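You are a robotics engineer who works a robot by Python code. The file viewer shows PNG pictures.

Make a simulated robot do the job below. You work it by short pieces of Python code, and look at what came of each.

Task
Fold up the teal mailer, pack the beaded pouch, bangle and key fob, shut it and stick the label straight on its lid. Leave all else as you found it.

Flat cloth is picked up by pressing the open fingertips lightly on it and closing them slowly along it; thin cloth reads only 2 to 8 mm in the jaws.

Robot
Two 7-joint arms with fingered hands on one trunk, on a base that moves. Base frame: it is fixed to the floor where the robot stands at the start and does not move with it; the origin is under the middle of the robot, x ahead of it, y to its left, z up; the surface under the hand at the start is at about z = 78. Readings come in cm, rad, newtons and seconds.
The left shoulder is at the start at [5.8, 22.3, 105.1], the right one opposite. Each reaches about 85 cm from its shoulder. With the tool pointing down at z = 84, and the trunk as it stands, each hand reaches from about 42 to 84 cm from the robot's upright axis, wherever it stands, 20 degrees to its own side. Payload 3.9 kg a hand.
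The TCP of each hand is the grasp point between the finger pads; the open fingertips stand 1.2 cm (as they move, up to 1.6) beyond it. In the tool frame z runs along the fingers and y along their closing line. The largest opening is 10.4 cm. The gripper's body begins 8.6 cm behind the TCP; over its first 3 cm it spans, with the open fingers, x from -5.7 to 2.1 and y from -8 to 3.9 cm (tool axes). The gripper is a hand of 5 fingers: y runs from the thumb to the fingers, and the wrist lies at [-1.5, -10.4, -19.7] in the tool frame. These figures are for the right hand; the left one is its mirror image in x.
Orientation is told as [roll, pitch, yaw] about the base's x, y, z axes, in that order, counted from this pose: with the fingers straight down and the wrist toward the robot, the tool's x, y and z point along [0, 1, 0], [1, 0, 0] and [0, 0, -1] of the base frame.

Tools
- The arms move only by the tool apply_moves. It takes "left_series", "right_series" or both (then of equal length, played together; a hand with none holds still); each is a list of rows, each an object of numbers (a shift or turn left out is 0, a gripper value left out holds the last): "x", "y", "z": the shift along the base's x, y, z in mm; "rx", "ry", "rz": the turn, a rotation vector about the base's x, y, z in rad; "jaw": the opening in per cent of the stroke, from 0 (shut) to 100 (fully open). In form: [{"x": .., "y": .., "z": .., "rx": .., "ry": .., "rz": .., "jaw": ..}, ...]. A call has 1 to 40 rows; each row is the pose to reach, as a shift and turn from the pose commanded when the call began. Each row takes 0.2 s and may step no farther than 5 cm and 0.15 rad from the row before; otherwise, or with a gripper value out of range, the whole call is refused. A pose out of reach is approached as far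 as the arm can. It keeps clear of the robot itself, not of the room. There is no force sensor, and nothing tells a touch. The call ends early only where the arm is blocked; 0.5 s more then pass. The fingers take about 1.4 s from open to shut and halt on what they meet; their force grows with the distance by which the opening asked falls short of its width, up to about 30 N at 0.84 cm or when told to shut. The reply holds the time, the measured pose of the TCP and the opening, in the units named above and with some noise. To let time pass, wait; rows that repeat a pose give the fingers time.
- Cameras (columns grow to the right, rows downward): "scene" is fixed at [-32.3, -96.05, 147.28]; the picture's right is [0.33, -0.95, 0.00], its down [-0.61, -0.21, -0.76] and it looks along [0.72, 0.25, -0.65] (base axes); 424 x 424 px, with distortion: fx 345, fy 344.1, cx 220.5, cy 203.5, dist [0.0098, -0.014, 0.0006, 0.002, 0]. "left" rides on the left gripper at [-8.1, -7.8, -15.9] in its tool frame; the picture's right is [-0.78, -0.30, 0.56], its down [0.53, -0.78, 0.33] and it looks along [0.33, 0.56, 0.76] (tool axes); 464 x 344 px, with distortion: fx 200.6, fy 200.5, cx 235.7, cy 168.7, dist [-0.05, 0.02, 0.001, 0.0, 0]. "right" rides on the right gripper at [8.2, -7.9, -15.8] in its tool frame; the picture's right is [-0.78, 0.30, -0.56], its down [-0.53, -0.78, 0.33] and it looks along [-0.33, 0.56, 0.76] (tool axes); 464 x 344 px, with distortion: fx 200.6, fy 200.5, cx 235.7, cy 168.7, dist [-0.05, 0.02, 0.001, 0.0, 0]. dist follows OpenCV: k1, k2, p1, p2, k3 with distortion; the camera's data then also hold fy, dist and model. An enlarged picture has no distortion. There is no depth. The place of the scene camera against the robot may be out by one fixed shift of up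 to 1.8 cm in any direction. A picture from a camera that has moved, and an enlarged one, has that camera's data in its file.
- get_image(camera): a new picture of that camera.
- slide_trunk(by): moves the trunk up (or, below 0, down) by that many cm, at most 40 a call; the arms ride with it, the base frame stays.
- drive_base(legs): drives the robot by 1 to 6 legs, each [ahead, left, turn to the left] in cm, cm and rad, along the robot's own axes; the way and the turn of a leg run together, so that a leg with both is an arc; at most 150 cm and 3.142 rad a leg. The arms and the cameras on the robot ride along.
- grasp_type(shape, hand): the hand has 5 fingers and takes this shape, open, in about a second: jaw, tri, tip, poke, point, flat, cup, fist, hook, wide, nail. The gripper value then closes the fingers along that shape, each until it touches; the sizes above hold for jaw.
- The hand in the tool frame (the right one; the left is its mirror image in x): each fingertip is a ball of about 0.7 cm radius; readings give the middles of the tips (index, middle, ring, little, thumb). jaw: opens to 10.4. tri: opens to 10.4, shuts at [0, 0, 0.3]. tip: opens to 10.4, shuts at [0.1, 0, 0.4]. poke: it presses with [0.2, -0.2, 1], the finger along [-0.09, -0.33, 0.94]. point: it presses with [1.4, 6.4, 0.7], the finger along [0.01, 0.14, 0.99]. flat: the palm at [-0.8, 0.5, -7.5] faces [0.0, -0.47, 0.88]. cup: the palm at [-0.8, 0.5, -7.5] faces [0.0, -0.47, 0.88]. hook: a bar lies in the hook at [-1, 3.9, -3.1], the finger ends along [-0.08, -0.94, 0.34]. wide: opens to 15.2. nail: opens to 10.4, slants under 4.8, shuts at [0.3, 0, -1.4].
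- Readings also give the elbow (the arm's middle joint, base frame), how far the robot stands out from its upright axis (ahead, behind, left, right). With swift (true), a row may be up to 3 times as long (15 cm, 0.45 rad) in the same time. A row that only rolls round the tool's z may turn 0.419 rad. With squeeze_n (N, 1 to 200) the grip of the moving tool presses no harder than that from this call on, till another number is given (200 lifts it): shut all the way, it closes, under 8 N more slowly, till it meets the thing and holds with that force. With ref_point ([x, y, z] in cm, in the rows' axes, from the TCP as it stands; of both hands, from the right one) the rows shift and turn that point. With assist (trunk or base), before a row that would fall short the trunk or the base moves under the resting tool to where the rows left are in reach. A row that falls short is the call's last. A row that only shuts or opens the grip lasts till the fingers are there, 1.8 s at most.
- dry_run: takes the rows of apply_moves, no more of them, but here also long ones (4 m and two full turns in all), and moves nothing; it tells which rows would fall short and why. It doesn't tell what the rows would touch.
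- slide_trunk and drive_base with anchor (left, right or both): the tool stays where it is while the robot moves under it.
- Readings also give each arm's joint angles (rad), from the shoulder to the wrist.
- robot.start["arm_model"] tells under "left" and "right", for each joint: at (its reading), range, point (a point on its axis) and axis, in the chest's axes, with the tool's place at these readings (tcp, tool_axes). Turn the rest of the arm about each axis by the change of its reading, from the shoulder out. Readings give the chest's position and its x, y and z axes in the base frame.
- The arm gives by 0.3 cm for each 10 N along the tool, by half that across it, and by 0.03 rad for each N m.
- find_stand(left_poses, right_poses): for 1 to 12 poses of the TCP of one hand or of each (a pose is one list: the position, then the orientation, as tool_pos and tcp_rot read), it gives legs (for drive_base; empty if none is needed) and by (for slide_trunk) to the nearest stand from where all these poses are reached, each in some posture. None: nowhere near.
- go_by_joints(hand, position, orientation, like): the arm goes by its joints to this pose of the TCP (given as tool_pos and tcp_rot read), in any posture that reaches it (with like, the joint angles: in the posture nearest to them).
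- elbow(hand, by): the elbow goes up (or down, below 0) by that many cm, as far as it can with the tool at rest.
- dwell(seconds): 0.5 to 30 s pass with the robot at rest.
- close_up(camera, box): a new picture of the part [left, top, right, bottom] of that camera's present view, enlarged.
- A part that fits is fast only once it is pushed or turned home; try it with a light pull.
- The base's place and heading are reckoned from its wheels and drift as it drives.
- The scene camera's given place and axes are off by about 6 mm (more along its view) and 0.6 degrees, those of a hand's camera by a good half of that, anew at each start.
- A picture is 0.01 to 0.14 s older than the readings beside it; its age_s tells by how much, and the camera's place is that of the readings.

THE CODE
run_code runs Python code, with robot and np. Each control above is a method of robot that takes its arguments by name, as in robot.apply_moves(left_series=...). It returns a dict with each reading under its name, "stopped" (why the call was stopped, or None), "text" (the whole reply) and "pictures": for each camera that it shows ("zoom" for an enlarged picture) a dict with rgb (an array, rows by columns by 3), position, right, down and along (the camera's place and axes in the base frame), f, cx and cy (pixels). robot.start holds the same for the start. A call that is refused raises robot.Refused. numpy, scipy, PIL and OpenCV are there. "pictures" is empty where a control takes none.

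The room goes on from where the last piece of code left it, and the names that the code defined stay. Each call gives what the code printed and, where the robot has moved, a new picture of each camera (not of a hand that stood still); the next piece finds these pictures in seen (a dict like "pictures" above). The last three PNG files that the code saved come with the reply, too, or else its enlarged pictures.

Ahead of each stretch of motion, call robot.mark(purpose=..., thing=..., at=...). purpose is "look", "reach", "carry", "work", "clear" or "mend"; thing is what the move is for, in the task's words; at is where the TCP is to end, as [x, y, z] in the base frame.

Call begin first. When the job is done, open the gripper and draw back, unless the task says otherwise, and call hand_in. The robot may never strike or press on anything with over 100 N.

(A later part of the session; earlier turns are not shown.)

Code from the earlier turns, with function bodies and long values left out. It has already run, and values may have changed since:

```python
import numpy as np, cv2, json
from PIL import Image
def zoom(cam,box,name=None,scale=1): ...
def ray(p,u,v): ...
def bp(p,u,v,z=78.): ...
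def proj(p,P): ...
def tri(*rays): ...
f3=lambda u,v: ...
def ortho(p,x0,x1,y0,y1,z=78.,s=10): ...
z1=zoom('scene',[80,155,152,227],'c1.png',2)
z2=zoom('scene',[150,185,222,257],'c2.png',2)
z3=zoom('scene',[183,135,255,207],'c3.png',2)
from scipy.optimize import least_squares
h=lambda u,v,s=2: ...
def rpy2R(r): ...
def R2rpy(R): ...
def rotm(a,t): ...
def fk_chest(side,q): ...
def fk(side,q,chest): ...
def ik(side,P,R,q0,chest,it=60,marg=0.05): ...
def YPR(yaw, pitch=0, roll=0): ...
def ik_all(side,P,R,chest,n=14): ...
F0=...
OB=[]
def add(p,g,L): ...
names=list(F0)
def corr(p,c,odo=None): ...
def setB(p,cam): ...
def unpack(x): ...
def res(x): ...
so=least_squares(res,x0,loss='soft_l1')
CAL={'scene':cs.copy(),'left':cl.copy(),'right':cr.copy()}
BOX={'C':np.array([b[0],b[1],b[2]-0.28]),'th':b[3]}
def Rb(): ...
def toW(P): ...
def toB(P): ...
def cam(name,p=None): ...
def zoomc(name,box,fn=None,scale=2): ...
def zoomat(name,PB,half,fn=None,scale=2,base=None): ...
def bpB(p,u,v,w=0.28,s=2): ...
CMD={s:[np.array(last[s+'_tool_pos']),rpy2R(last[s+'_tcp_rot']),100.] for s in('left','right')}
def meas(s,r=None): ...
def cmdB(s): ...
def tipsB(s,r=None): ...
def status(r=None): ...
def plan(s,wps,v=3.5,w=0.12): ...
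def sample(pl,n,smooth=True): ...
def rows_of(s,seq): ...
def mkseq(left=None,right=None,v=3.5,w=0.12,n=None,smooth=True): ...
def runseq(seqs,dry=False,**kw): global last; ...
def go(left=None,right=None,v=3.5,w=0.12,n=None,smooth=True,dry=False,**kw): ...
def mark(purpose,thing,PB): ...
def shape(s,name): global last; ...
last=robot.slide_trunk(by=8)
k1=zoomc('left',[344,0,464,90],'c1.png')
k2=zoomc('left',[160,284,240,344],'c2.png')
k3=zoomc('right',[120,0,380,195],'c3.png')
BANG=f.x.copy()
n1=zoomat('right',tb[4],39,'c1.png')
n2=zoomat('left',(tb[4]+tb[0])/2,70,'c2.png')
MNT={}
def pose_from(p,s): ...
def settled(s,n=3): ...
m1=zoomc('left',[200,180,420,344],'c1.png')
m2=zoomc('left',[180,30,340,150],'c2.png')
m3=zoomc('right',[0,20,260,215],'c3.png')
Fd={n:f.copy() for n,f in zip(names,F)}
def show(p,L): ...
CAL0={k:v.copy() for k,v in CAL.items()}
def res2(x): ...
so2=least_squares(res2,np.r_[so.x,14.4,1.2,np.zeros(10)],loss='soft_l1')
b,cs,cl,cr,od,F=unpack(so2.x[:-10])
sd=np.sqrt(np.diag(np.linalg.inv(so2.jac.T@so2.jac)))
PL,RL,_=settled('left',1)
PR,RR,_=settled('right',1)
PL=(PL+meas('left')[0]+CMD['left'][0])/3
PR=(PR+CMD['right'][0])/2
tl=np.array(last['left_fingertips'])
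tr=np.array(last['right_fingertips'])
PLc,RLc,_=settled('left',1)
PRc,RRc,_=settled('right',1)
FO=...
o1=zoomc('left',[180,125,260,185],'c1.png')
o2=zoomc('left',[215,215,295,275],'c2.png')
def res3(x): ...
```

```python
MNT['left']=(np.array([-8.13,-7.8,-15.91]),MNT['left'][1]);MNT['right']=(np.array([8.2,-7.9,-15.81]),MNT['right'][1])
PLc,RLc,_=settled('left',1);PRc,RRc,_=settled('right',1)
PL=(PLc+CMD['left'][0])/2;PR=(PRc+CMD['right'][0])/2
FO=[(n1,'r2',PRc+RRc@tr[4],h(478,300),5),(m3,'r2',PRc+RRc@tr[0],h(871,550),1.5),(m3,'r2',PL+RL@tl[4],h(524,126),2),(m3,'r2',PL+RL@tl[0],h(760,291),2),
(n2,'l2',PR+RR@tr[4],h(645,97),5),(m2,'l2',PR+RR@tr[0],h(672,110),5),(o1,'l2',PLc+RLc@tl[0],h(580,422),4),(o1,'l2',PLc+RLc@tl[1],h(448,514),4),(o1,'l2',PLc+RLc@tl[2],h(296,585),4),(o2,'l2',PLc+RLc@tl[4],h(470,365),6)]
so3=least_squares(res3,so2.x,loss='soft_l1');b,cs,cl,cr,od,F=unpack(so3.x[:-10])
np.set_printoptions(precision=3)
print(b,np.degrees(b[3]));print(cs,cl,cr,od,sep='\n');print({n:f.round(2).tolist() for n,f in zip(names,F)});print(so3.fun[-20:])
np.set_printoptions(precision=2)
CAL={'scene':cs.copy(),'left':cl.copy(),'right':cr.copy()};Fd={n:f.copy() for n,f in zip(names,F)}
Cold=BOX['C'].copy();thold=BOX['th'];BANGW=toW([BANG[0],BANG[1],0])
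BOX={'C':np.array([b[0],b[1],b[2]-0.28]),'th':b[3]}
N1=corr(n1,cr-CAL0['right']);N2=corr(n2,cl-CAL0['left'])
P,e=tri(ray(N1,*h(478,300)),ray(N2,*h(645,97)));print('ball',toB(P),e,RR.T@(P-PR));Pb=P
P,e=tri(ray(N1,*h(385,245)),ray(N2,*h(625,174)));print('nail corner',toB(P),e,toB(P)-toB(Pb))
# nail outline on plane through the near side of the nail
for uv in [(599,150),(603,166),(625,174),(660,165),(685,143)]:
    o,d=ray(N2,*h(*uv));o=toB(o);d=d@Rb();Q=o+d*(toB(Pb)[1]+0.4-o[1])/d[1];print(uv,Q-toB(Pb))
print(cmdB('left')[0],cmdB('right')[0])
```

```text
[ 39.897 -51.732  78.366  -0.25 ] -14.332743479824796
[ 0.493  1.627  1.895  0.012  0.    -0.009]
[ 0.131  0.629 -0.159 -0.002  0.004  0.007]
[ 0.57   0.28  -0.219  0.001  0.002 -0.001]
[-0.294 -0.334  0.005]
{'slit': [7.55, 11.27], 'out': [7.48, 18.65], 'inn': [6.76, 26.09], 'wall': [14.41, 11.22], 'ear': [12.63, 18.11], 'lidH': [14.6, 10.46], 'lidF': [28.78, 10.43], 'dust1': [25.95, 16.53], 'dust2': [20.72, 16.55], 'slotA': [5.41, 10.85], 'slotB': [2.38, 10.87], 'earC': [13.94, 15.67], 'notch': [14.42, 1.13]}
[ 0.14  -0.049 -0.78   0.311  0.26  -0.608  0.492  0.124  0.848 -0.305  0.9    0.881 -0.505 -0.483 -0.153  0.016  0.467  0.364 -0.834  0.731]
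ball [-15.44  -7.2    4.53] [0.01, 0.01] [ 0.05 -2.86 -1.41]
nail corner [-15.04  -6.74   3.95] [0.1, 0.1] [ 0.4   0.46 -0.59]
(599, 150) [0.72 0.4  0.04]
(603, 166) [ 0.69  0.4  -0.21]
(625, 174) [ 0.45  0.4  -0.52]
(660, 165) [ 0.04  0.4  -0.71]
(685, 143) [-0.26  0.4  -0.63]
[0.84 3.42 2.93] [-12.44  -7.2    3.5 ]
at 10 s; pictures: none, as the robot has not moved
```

```python
mark('reach','teal mailer',(-13.1,-7.5,-0.5))
last=robot.elbow(hand='right',by=7)
TH_N=np.array([0.12,-2.92,-1.45])
def tcp_for(Pt,R,tip): return np.array(Pt,float)-R@np.array(tip,float)
Rs=YPR(0,6)
go(left=[((0.6,3.4,1.0),YPR(-80),75)],right=[(tcp_for((-15.9,-7.4,0.72),Rs,TH_N),Rs,42)],v=1.2);status()
for s in('left','right'):
    P,R,sd=settled(s,1);print(s,toB(P)-cmdB(s)[0])
```

```text
NOTE None ["left joints allow a turn about the tool's z of: [1.047, -2.443]", "right joints allow a turn about the tool's z of: [0.524, -4.538]"]
t 12.4 stopped None
left jaw tcpB [0.72 3.62 1.29] meas-cmd [0.12 0.22 0.29] rot [-0.008, -0.005, 0.003] open 7.88 elbowB [-24.  32.  17.] q [ 0.96  0.26 -0.86  1.28  1.21 -1.26 -0.72]
   tips tool [[-0.59, 4.61, 0.36], [1.06, 4.59, 0.28], [2.74, 4.68, 0.07], [4.32, 4.79, -1.4], [0.03, -4.77, 0.36]] 
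   tipsB [[0.96, -1.02, 0.97], [2.58, -0.71, 1.06], [4.24, -0.5, 1.27], [5.81, -0.32, 2.75], [-0.09, 8.32, 0.89]]
right nail tcpB [-12.85  -7.67  -0.52] meas-cmd [-0.   -0.15 -0.1 ] rot [0.002, -0.005, -0.001] open 4.28 elbowB [-30. -39.  17.] q [ 0.86  0.7  -1.41  2.22  0.14 -1.54  1.45]
   tips tool [[0.13, 2.78, -1.38], [-0.91, -0.34, -4.7], [-2.48, -0.72, -5.5], [-3.7, -0.78, -6.14], [0.12, -2.92, -1.45]] 
   tipsB [[-10.24, -7.54, 1.16], [-13.7, -8.59, 4.12], [-14.17, -10.16, 4.87], [-14.3, -11.38, 5.49], [-15.91, -7.55, 0.61]]
left [0.16 0.13 0.17]
right [ 0.25  0.02 -0.16]
at 12 s; pictures: scene, right, left
```

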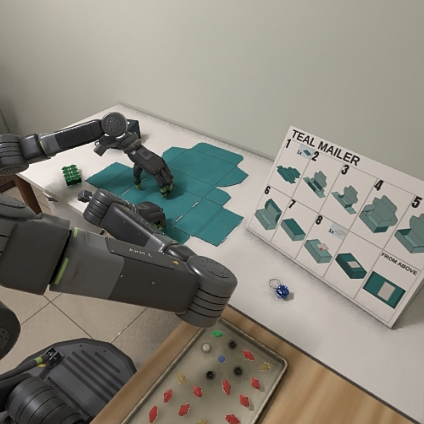

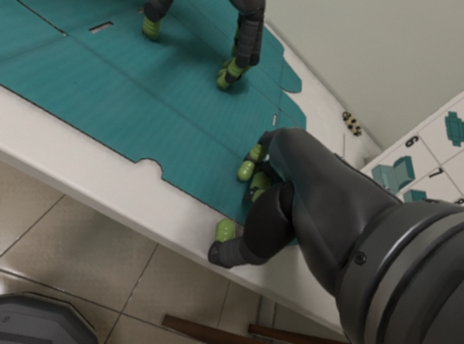

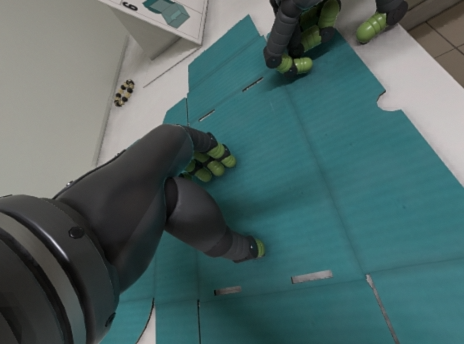

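```python
tb=tipsB('right')
n1=zoomat('right',tb[4],45,'c1.png');n2=zoomat('left',tb[4],40,'c2.png');n3=zoomat('left',tb[0],40,'c3.png')
for n in (n1,n2): print((proj(n,toW([tb[4],[tb[4][0],tb[4][1],0],[-14.42,-7.5,0.28],[-14.42,-6.5,0.28]]))+.5)*2-.5)
```

```text
[[469.02 347.49]
 [428.52 361.97]
 [489.02 190.69]
 [395.69 136.99]]
[[472.24 340.07]
 [475.57 403.91]
 [282.88 499.73]
 [336.85 565.34]]
at 12 s; pictures: c1.png, c2.png, c3.png
```

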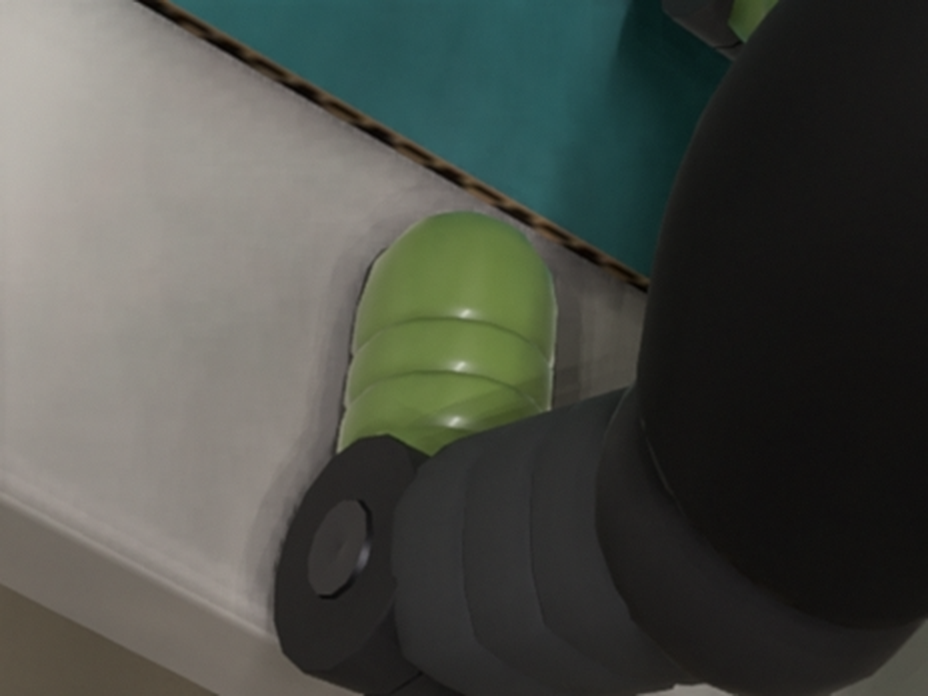

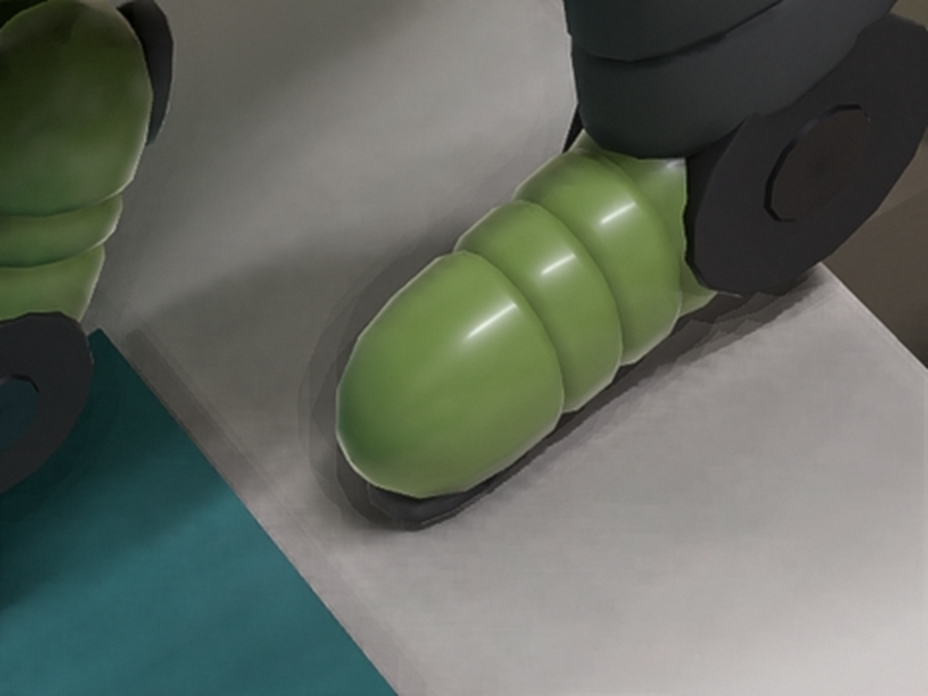

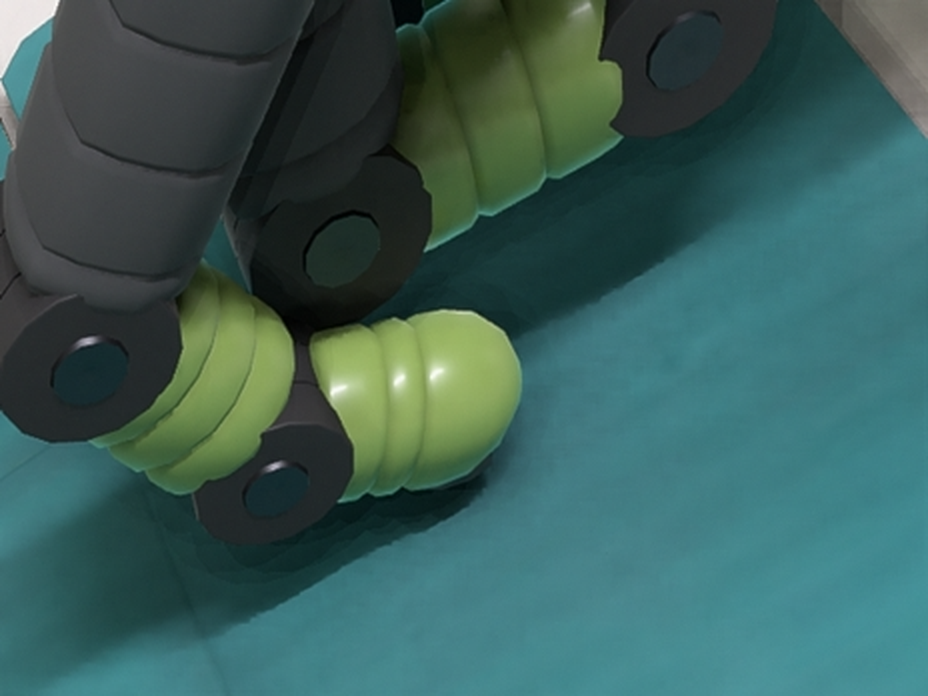

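```python
mark('work','teal mailer',(-11.6,-7.5,-0.6))
Rs=YPR(0,4.5)
go(left=[((0.6,3.4,0.8),YPR(-80),75)],right=[(tcp_for((-15.7,-7.4,0.52),Rs,TH_N),Rs,42,0.25),(tcp_for((-14.65,-7.4,0.52),Rs,TH_N),Rs,42,0.4)],v=0.4,smooth=False);status()
for s in('left','right'):
    P,R,sd=settled(s,1);print(s,toB(P)-cmdB(s)[0])
fr=lambda s:robot.get_image(camera=s)['pictures'][s]
def zat(name,PB,half,fn=None): return zoomat(name,PB,half,fn,2,base=fr(name))
tb=tipsB('right')
n1=zat('right',tb[4],45,'c1.png');n2=zat('left',tb[4],40,'c2.png')
```

```text
NOTE None ["left joints allow a turn about the tool's z of: [1.047, -2.443]", "right joints allow a turn about the tool's z of: [1.396, -4.538]"]
t 13.6 stopped None
left jaw tcpB [0.69 3.61 1.31] meas-cmd [0.09 0.21 0.51] rot [-0.009, -0.007, 0.002] open 7.69 elbowB [-24.  32.  17.] q [ 0.96  0.26 -0.86  1.28  1.21 -1.26 -0.73]
   tips tool [[-0.59, 4.61, 0.36], [1.05, 4.44, 0.37], [2.74, 4.68, 0.07], [4.32, 4.79, -1.4], [-0.06, -4.62, 0.28]] 
   tipsB [[0.93, -1.04, 1.0], [2.51, -0.58, 0.99], [4.21, -0.52, 1.3], [5.78, -0.34, 2.78], [-0.18, 8.14, 0.99]]
right nail tcpB [-11.93  -7.58  -0.61] meas-cmd [-0.31 -0.06  0.09] rot [-0.001, 0.003, 0.004] open 4.32 elbowB [-30. -39.  18.] q [ 0.9   0.69 -1.41  2.18  0.22 -1.52  1.43]
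   tips tool [[0.13, 2.78, -1.38], [-0.91, -0.34, -4.7], [-2.48, -0.72, -5.5], [-3.7, -0.78, -6.14], [0.1, -3.02, -1.48]] 
   tipsB [[-9.27, -7.44, 0.98], [-12.62, -8.49, 4.06], [-13.06, -10.06, 4.83], [-13.16, -11.28, 5.46], [-15.06, -7.49, 0.64]]
left [0.02 0.02 0.57]
right [-0.3   0.11  0.2 ]
at 14 s; pictures: scene, right, c1.png, c2.png
```

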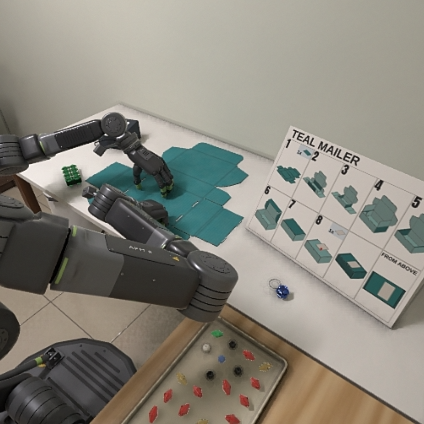

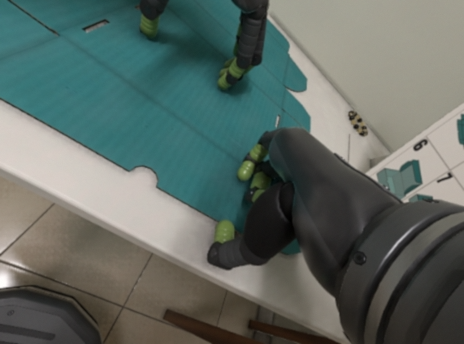

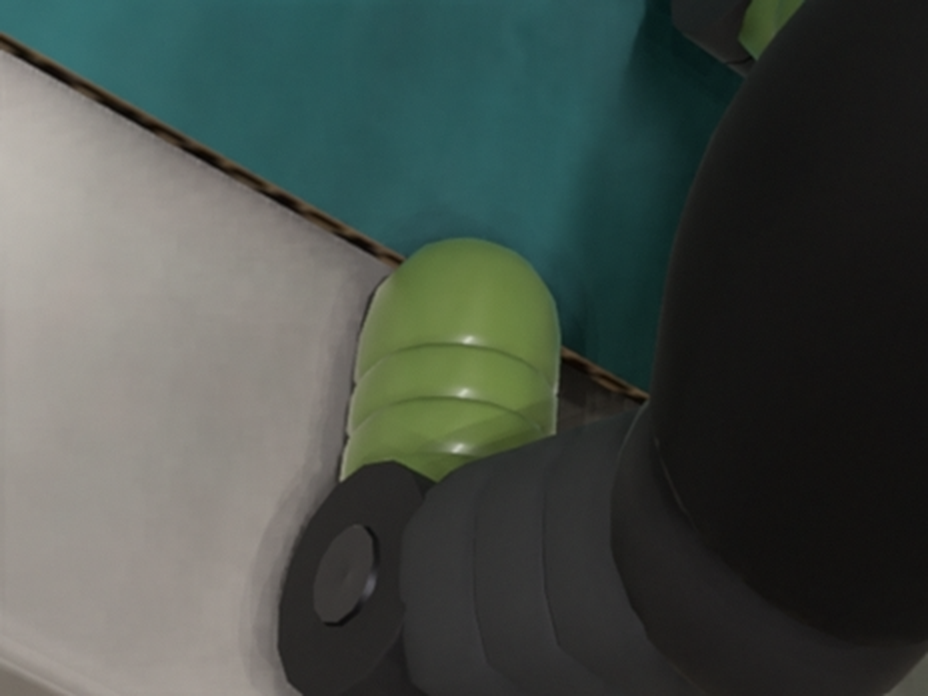

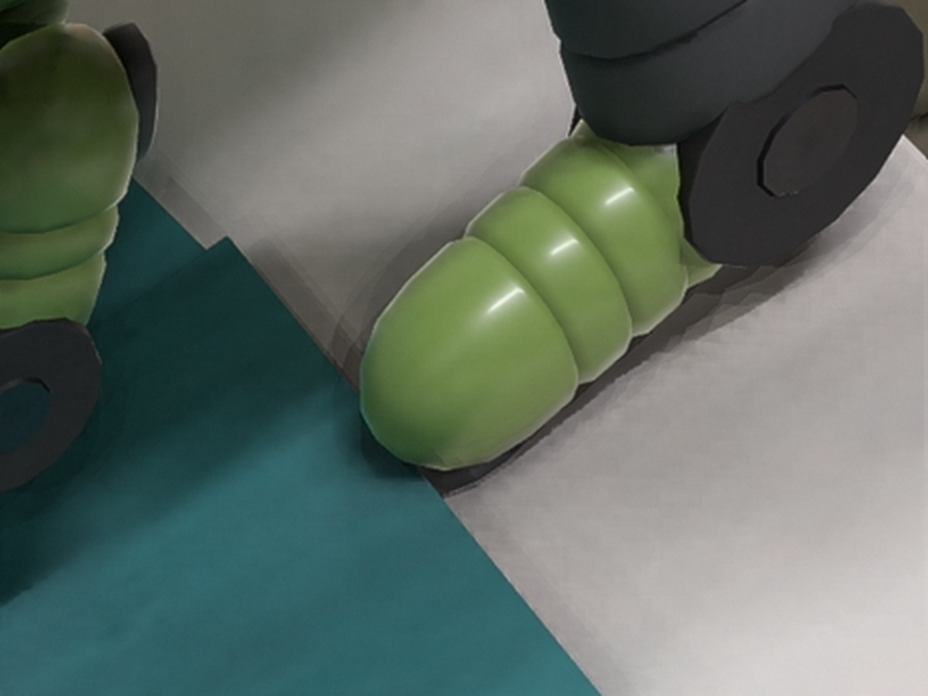

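```python
def arc_pt(phi,r,off,hinge=(-7.45,0.14)):
    a=np.radians(phi);return np.array([hinge[0]-r*np.cos(a)+off[0],hinge[1]+r*np.sin(a)+off[1]])
wps=[]
for phi in (4,10,18,28,40,52,64,76,88,100,112):
    k=np.clip((phi-55)/40,0,1);a=np.radians(phi)
    r=6.97-0.33-k*0.55
    off=(1-k)*np.array([-0.64,0.42])+k*0.92*np.array([-np.sin(a),-np.cos(a)])
    p=arc_pt(phi,r,off);wps.append((tcp_for((p[0],-7.4,p[1]),Rs,TH_N),Rs,42,0.5 if phi<15 else 1.0))
print([w[0].round(2).tolist() for w in wps])
mark('work','teal mailer',wps[-1][0])
go(right=wps);status()
```

```text
[[-11.69, -7.52, -0.19], [-11.6, -7.52, 0.5], [-11.38, -7.52, 1.4], [-10.93, -7.52, 2.46], [-10.15, -7.52, 3.61], [-9.15, -7.52, 4.58], [-7.96, -7.52, 5.02], [-6.73, -7.52, 5.17], [-5.51, -7.52, 5.15], [-4.27, -7.52, 5.08], [-3.0, -7.52, 4.91]]
NOTE None ["right joints allow a turn about the tool's z of: [1.745, -4.014]"]
t 17.0 stopped None
left jaw tcpB [0.82 3.38 1.43] meas-cmd [ 0.22 -0.02  0.63] rot [-0.002, -0.004, 0.005] open 7.54 elbowB [-24.  32.  17.] q [ 0.96  0.26 -0.87  1.28  1.21 -1.26 -0.72]
   tips tool [[-0.61, 4.45, 0.4], [1.14, 4.4, 0.25], [2.74, 4.68, 0.07], [4.32, 4.79, -1.4], [0.02, -4.41, 0.23]] 
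   tipsB [[1.02, -1.11, 1.05], [2.73, -0.75, 1.2], [4.36, -0.73, 1.39], [5.92, -0.56, 2.87], [0.05, 7.72, 1.19]]
right nail tcpB [-2.84 -7.7   4.96] meas-cmd [ 0.16 -0.18  0.05] rot [0.0, 0.001, -0.002] open 4.35 elbowB [-26. -37.  21.] q [ 1.06  0.63 -1.27  1.98  0.43 -1.46  1.26]
   tips tool [[0.13, 2.78, -1.38], [-0.91, -0.34, -4.7], [-2.48, -0.72, -5.5], [-3.7, -0.78, -6.14], [0.16, -2.84, -1.58]] 
   tipsB [[-0.17, -7.58, 6.56], [-3.55, -8.61, 9.62], [-3.99, -10.18, 10.39], [-4.1, -11.4, 11.02], [-5.79, -7.54, 6.32]]
at 17 s; pictures: scene, right
```

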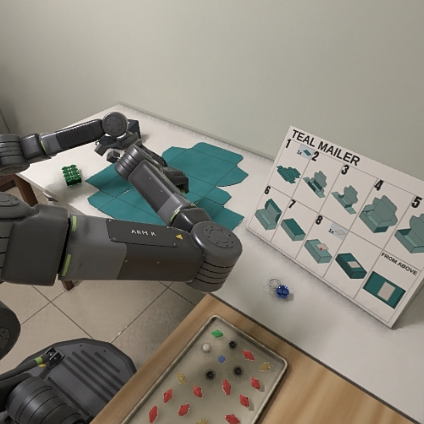

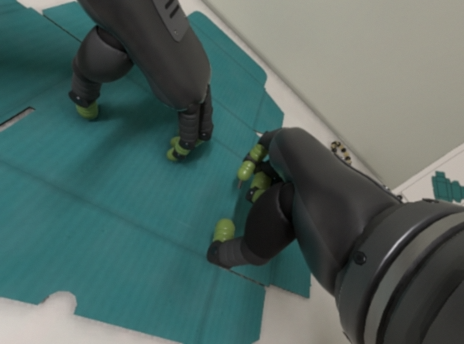

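```python
def overlay(p,fn,polys,scale=2,col=(255,0,0)):
    im=np.ascontiguousarray(np.array(Image.fromarray(p['rgb']).resize((p['rgb'].shape[1]*scale,p['rgb'].shape[0]*scale),Image.LANCZOS)))
    for pl in polys:
        pl=np.array(pl,float);Q=np.concatenate([np.linspace(pl[i],pl[i+1],8) for i in range(len(pl)-1)]) if len(pl)>1 else pl
        Wp=toW(Q);ok=((Wp-p['position'])@p['along'])>1
        uv=((proj(p,Wp)+.5)*scale-.5)
        if len(pl)==1: cv2.circle(im,tuple(int(round(x)) for x in uv[0]),3,col,1)
        for i in range(len(uv)-1):
            if ok[i] and ok[i+1] and np.abs(uv[i:i+2]).max()<5000: cv2.line(im,tuple(int(round(x)) for x in uv[i]),tuple(int(round(x)) for x in uv[i+1]),col,1,cv2.LINE_AA)
    Image.fromarray(im).save(fn)
T_=0.28
flat=[[(-14.41,11.22,T_),(-14.41,-11.22,T_)],[(-7.55,11.27,T_),(-7.55,18,T_)],[(-7.55,-11.27,T_),(-7.55,-18,T_)],[(-5.41,10.86,T_),(-2.38,10.86,T_)],[(-5.41,-10.86,T_),(-2.38,-10.86,T_)],[(-14.42,1.13,T_),(-13,1.13,T_)],[(-14.42,-1.13,T_),(-13,-1.13,T_)]]
overlay(cam('right',fr('right')),'c1.png',flat);overlay(cam('left',fr('left')),'c2.png',flat)
zat('scene',(-12,8,0),30,'c3.png');
```

```text
at 17 s; pictures: c1.png, c2.png, c3.png
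```

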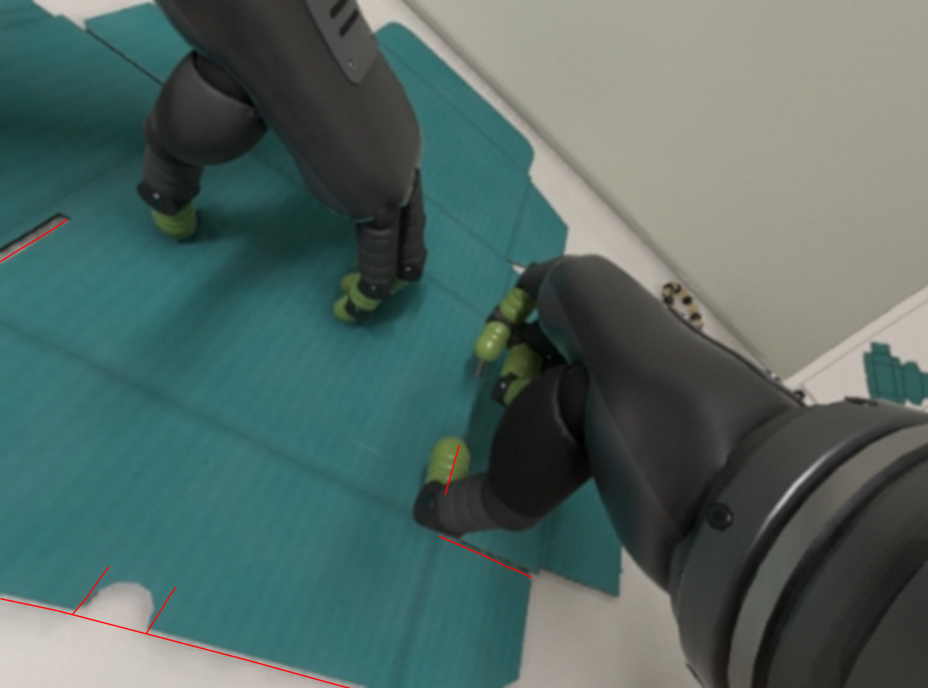

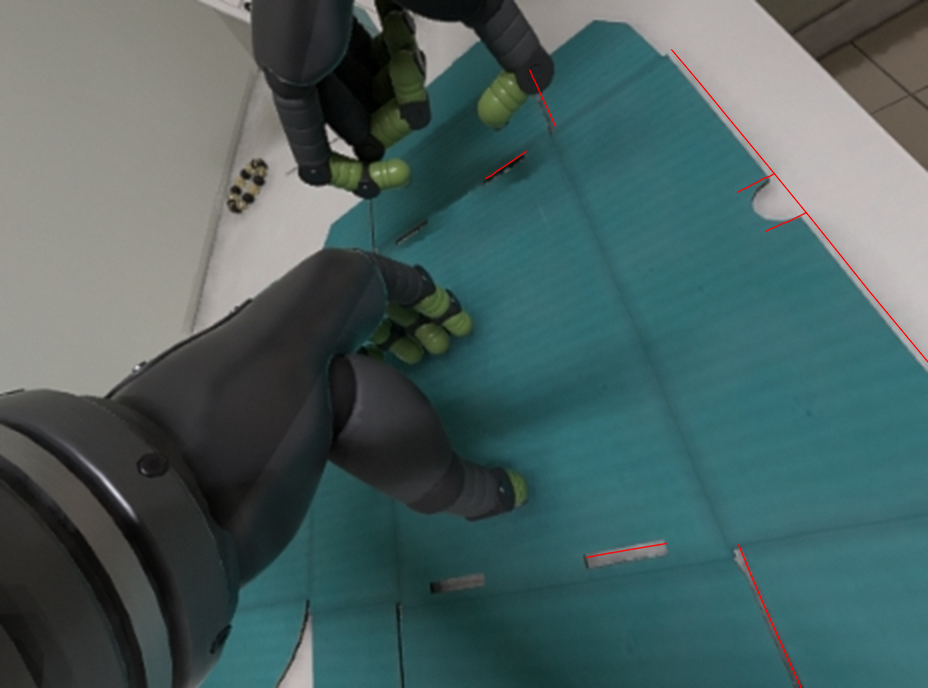

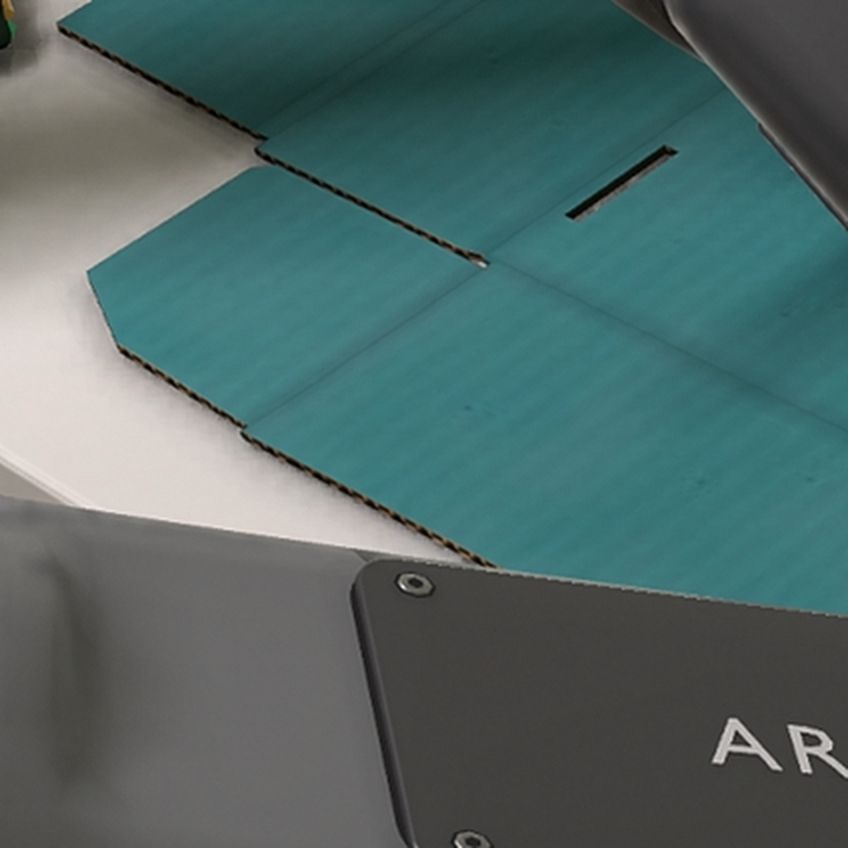

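```python
K2=corr(k2,CAL['left']-CAL0['left']);K3=corr(k3,CAL['right']-CAL0['right']);K1=corr(k1,CAL['left']-CAL0['left'])
print('blank corner',bpB(K2,665,349),'tab',bpB(K2,632,254))
print('pouch',[bpB(K2,u,v,0.3) for u,v in [(683,436),(695,490),(668,690),(676,655),(660,405),(385,295)]])
print('card corner',bpB(K3,99,465,0.8),bpB(K3,104,474,0.0),'blank',bpB(K3,88,410),bpB(K3,80,425))
print('edge n1',bpB(cam('right'),0,344,0,1))
cr_=cam('right',fr('right'));cl_=cam('left',fr('left'))
e1=zoomc('left',[344,0,464,90],'c1.png')
print(bpB(cl_,378,0,0,1),bpB(cl_,463,85,0,1))
e2=zoomc('scene',[60,150,130,220],'c2.png')
e3=zoomc('scene',[190,180,260,250],'c3.png')
```

```text
blank corner [-6.72 26.06  0.28] tab [-5.08 26.37  0.28]
pouch [array([-8.09, 26.06,  0.3 ]), array([-8.92, 26.05,  0.3 ]), array([-11.54,  27.61,   0.3 ]), array([-11.1 ,  27.27,   0.3 ]), array([-7.51, 26.45,  0.3 ]), array([-4.09, 32.99,  0.3 ])]
card corner [  3.05 -28.95   0.8 ] [  3.17 -29.42   0.  ] blank [  6.51 -26.2    0.28] [  5.15 -26.45   0.28]
edge n1 [-16.26   1.44   0.  ]
[-18.37 -11.01   0.  ] [-17.8    1.41   0.  ]
at 17 s; pictures: c1.png, c2.png, c3.png
```

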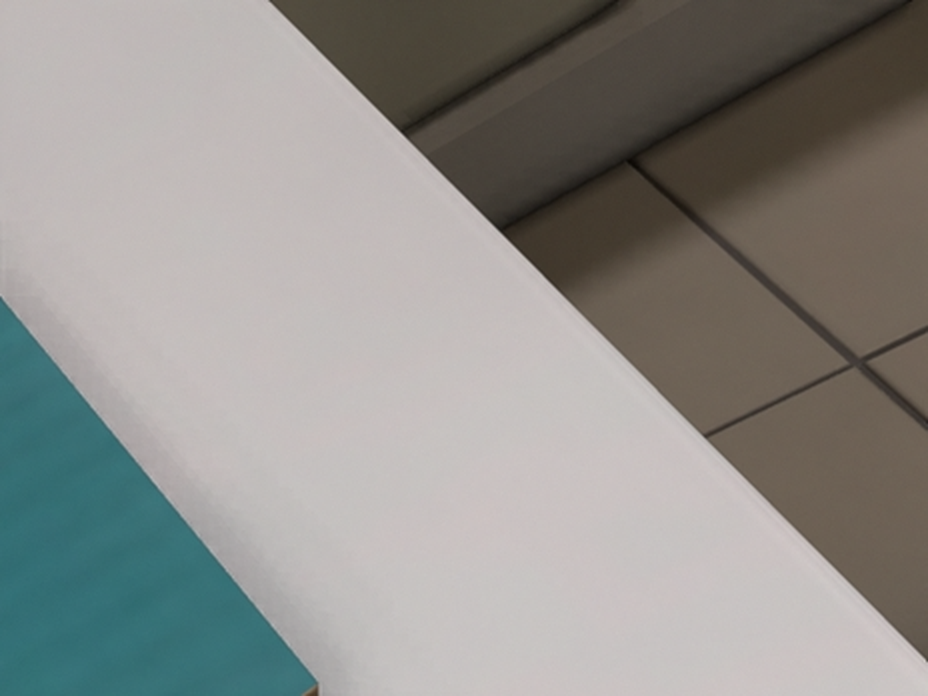

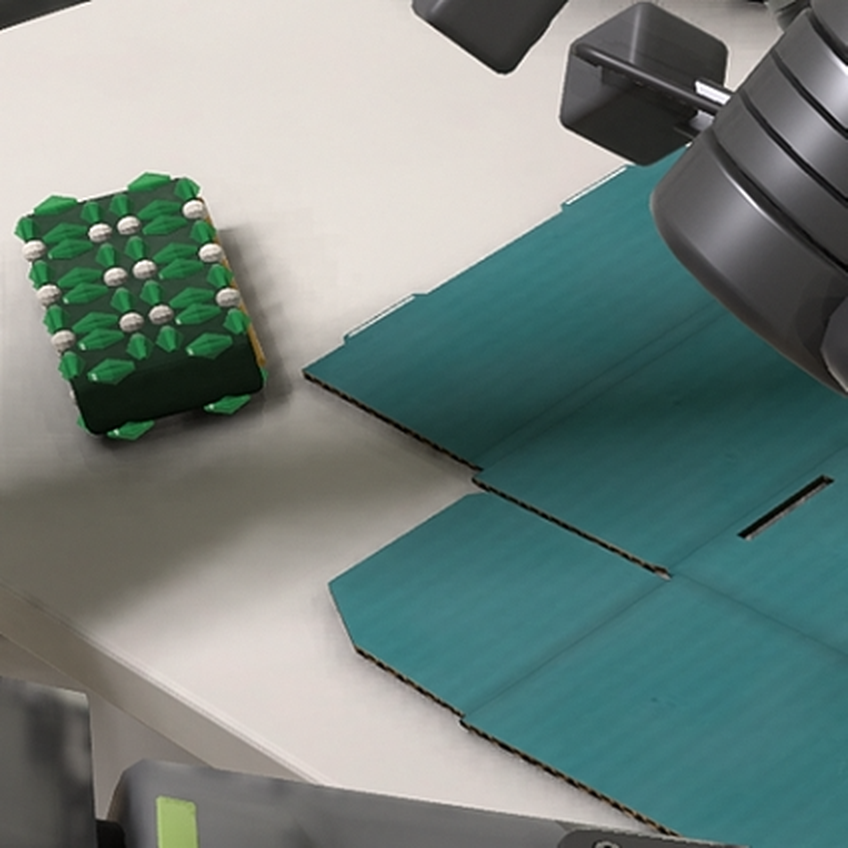

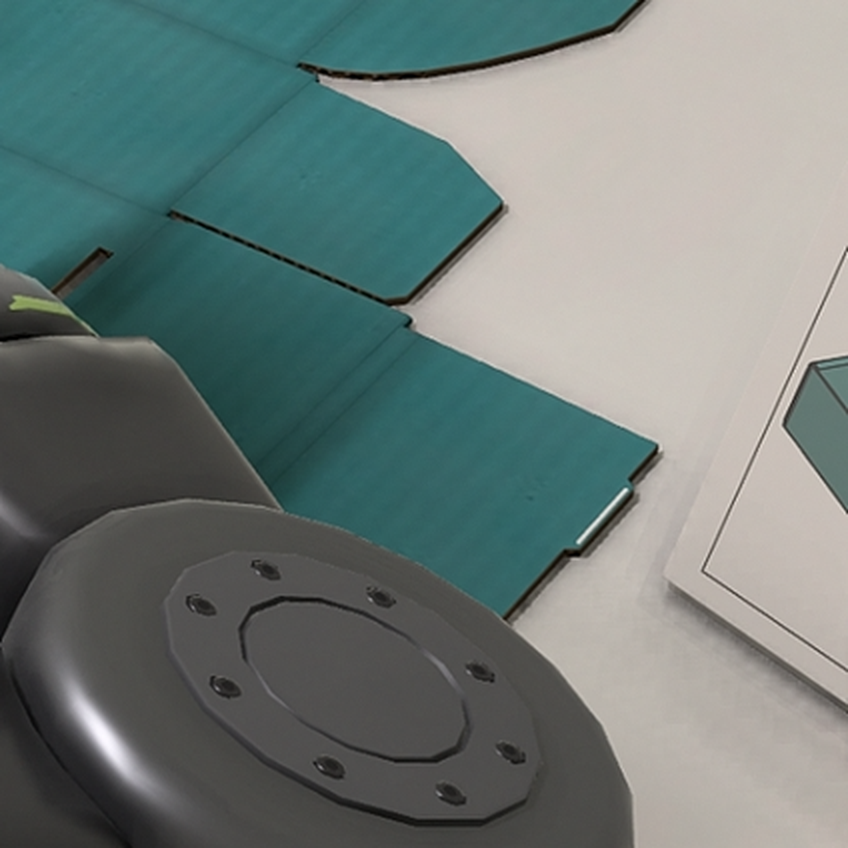

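```python
print(bpB(e1,272,0,-0.1),bpB(e1,927,660,-0.1))
Pl=cmdB('left')[0].copy();Rl=YPR(-80)
Lw=[(Pl+[0,0,0.2],Rl,75),(Pl+[-0.9,-1.0,0.2],Rl,75),(Pl+[-2.5,-1.2,0.2],Rl,75),(Pl+[-7,-1.2,0.2],Rl,75)]
Rh=YPR(40,30)
Rw=[(tcp_for((-17,-9,6.5),YPR(25,18),TH_N),YPR(25,18),42),(tcp_for((-23.3,-11,3),Rh,TH_N),Rh,42),(tcp_for((-23.6,-11,1.2),Rh,TH_N),Rh,42)]
go(left=Lw,right=Rw,v=2.5,dry=True)
go(right=Rw+[(tcp_for((-23.3,-11,-1.3),Rh,TH_N),Rh,42),(tcp_for((-20,-8.5,-1.3),Rh,TH_N),Rh,42)],v=2.5,dry=True);
```

```text
[-18.41 -11.14  -0.1 ] [-17.85   1.48  -0.1 ]
DRY 10 every row is in reach
left fingertips at the last pose, as now bent (base frame): [[33.4, -52.3, 78.6], [35.1, -52.4, 78.7], [36.7, -52.8, 79.0], [38.3, -53.0, 80.4], [34.7, -43.5, 78.7]]
right fingertips at the last pose, as now bent (base frame): [[18.8, -54.5, 82.1], [15.3, -57.3, 83.4], [15.4, -59.1, 83.9], [15.6, -60.3, 84.4], [14.3, -56.6, 79.3]]
DRY 12 every row is in reach
right fingertips at the last pose, as now bent (base frame): [[23.0, -53.0, 79.6], [19.4, -55.8, 80.9], [19.5, -57.5, 81.4], [19.7, -58.8, 81.9], [18.4, -55.1, 76.8]]
at 17 s; pictures: scene
```

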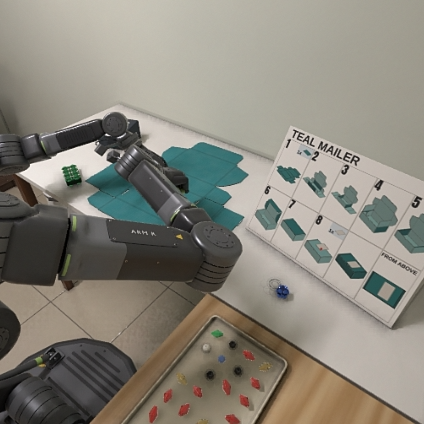

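```python
def chest(): return (np.array(last['chest position']),np.array(last['chest axes']).T)
def sim(seqs,every=3):
    out={}
    for s,seq in seqs.items():
        q=np.array(last[s+'_joint angles']);L=[]
        for i,(P,R,j) in enumerate(seq):
            q,ep,er,pts=ik(s,toW(P),Rb()@R,q,chest(),it=25,marg=0.01);L.append((q.copy(),toB(pts),ep))
            if i%every==0 or i==len(seq)-1: print(s,i,'tcp',P.round(1),'elbow',toB(pts[3]).round(0),'wrist',toB(pts[5]).round(0),'q',q.round(1),'err',round(ep,1))
        out[s]=L
    return out
sim(mkseq(right=Rw+[(tcp_for((-23.3,-11,-1.3),Rh,TH_N),Rh,42),(tcp_for((-20,-8.5,-1.3),Rh,TH_N),Rh,42)],v=2.5));
```

```text
right 0 tcp [-4.3 -7.5  5.2] elbow [-27. -38.  21.] wrist [-17. -10.  24.] q [ 1.   0.7 -1.3  2.   0.4 -1.4  1.2] err 0.0
right 3 tcp [-11.6  -7.7   6. ] elbow [-33. -44.  22.] wrist [-25. -14.  22.] q [ 0.9  0.9 -1.3  2.3  0.2 -1.2  1.2] err 0.0
right 6 tcp [-19.2  -8.7   4.6] elbow [-41. -49.  24.] wrist [-33. -20.  18.] q [ 0.7  1.2 -1.4  2.5 -0.3 -0.8  1.3] err 0.0
right 9 tcp [-20.6  -9.   -1.1] elbow [-44. -49.  22.] wrist [-34. -22.  11.] q [ 0.4  1.2 -1.4  2.3 -0.7 -0.5  1.6] err 0.0
right 11 tcp [-17.4  -6.5  -1.1] elbow [-41. -47.  20.] wrist [-31. -20.  11.] q [ 0.6  1.1 -1.4  2.2 -0.6 -0.6  1.4] err 0.0
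at 17 s; pictures: none, as the robot has not moved
```

```python
mark('mend','teal mailer',Lw[-1][0])
go(left=Lw,right=Rw,v=1.6);status()
sh=np.array([-7,-1.2,0]);fl=[[np.array(p)+sh for p in pl] for pl in flat]
overlay(cam('right',fr('right')),'c1.png',fl);overlay(cam('left',fr('left')),'c2.png',fl)
```

```text
NOTE None ["left joints allow a turn about the tool's z of: [2.443, -2.094]", "right joints allow a turn about the tool's z of: [2.094, -4.887]"]
t 20.2 stopped None
left jaw tcpB [-6.08  2.16  1.24] meas-cmd [ 0.32 -0.04  0.24] rot [-0.007, -0.007, 0.004] open 7.78 elbowB [-27.  35.  14.] q [ 0.84  0.34 -0.89  1.6   1.12 -1.27 -0.52]
   tips tool [[-0.61, 4.45, 0.4], [1.22, 4.55, 0.28], [2.74, 4.68, 0.07], [4.32, 4.79, -1.4], [0.21, -4.69, 0.27]] 
   tipsB [[-5.89, -2.33, 0.88], [-4.07, -2.1, 1.01], [-2.55, -1.95, 1.23], [-0.99, -1.77, 2.71], [-6.71, 6.81, 0.94]]
right nail tcpB [-21.08  -9.1    1.44] meas-cmd [-0.05 -0.1   0.04] rot [0.002, 0.003, 0.002] open 4.35 elbowB [-43. -50.  24.] q [ 0.48  1.21 -1.39  2.39 -0.66 -0.57  1.49]
   tips tool [[0.13, 2.78, -1.38], [-0.91, -0.34, -4.7], [-2.48, -0.72, -5.5], [-3.7, -0.78, -6.14], [0.16, -2.84, -1.58]] 
   tipsB [[-19.84, -7.9, 4.03], [-22.5, -11.51, 5.35], [-22.05, -13.18, 5.84], [-21.54, -14.35, 6.36], [-23.67, -11.07, 1.4]]
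at 20 s; pictures: scene, right, left, c1.png, c2.png
```

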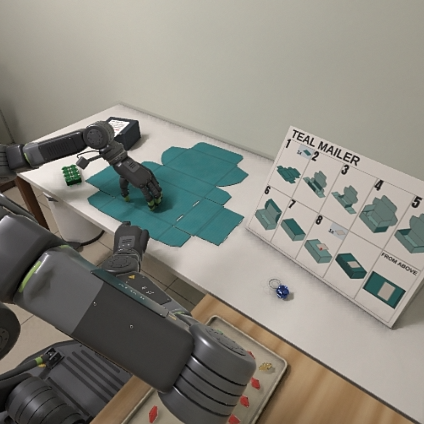

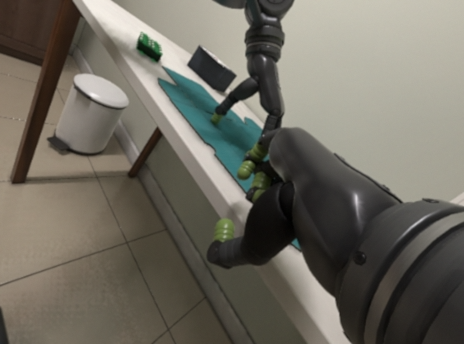

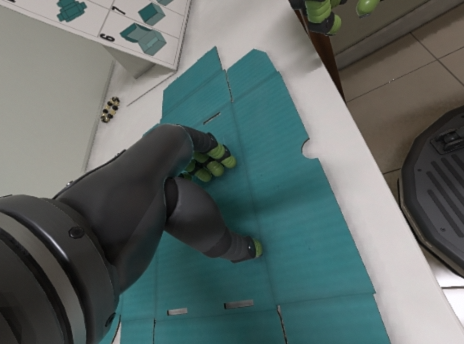

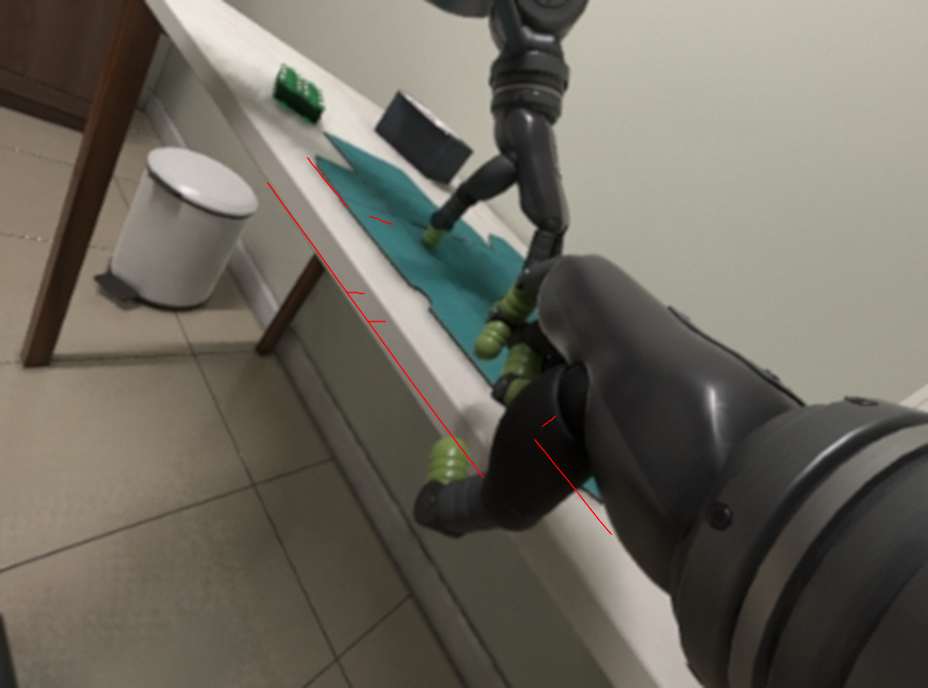

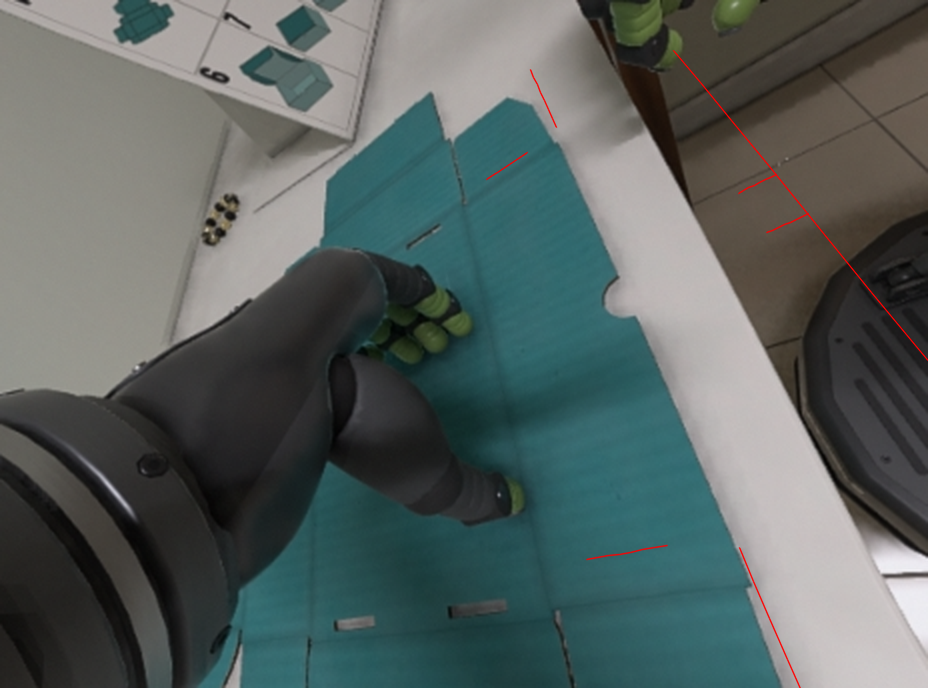

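```python
w1=zoom('scene',[80,155,152,227]);w2=zoom('scene',[150,185,222,257]);w3=zoom('scene',[183,135,255,207])
def diffim(a,b,fn):
    ga=a['rgb'][...,0].astype(float);gb=b['rgb'][...,0].astype(float)
    im=np.stack([ga,gb,gb],-1).clip(0,255).astype(np.uint8);Image.fromarray(im).resize((848,848),Image.LANCZOS).save(fn)
diffim(z1,w1,'c1.png');diffim(z2,w2,'c2.png');diffim(z3,w3,'c3.png')
```

```text
at 20 s; pictures: c1.png, c2.png, c3.png
```

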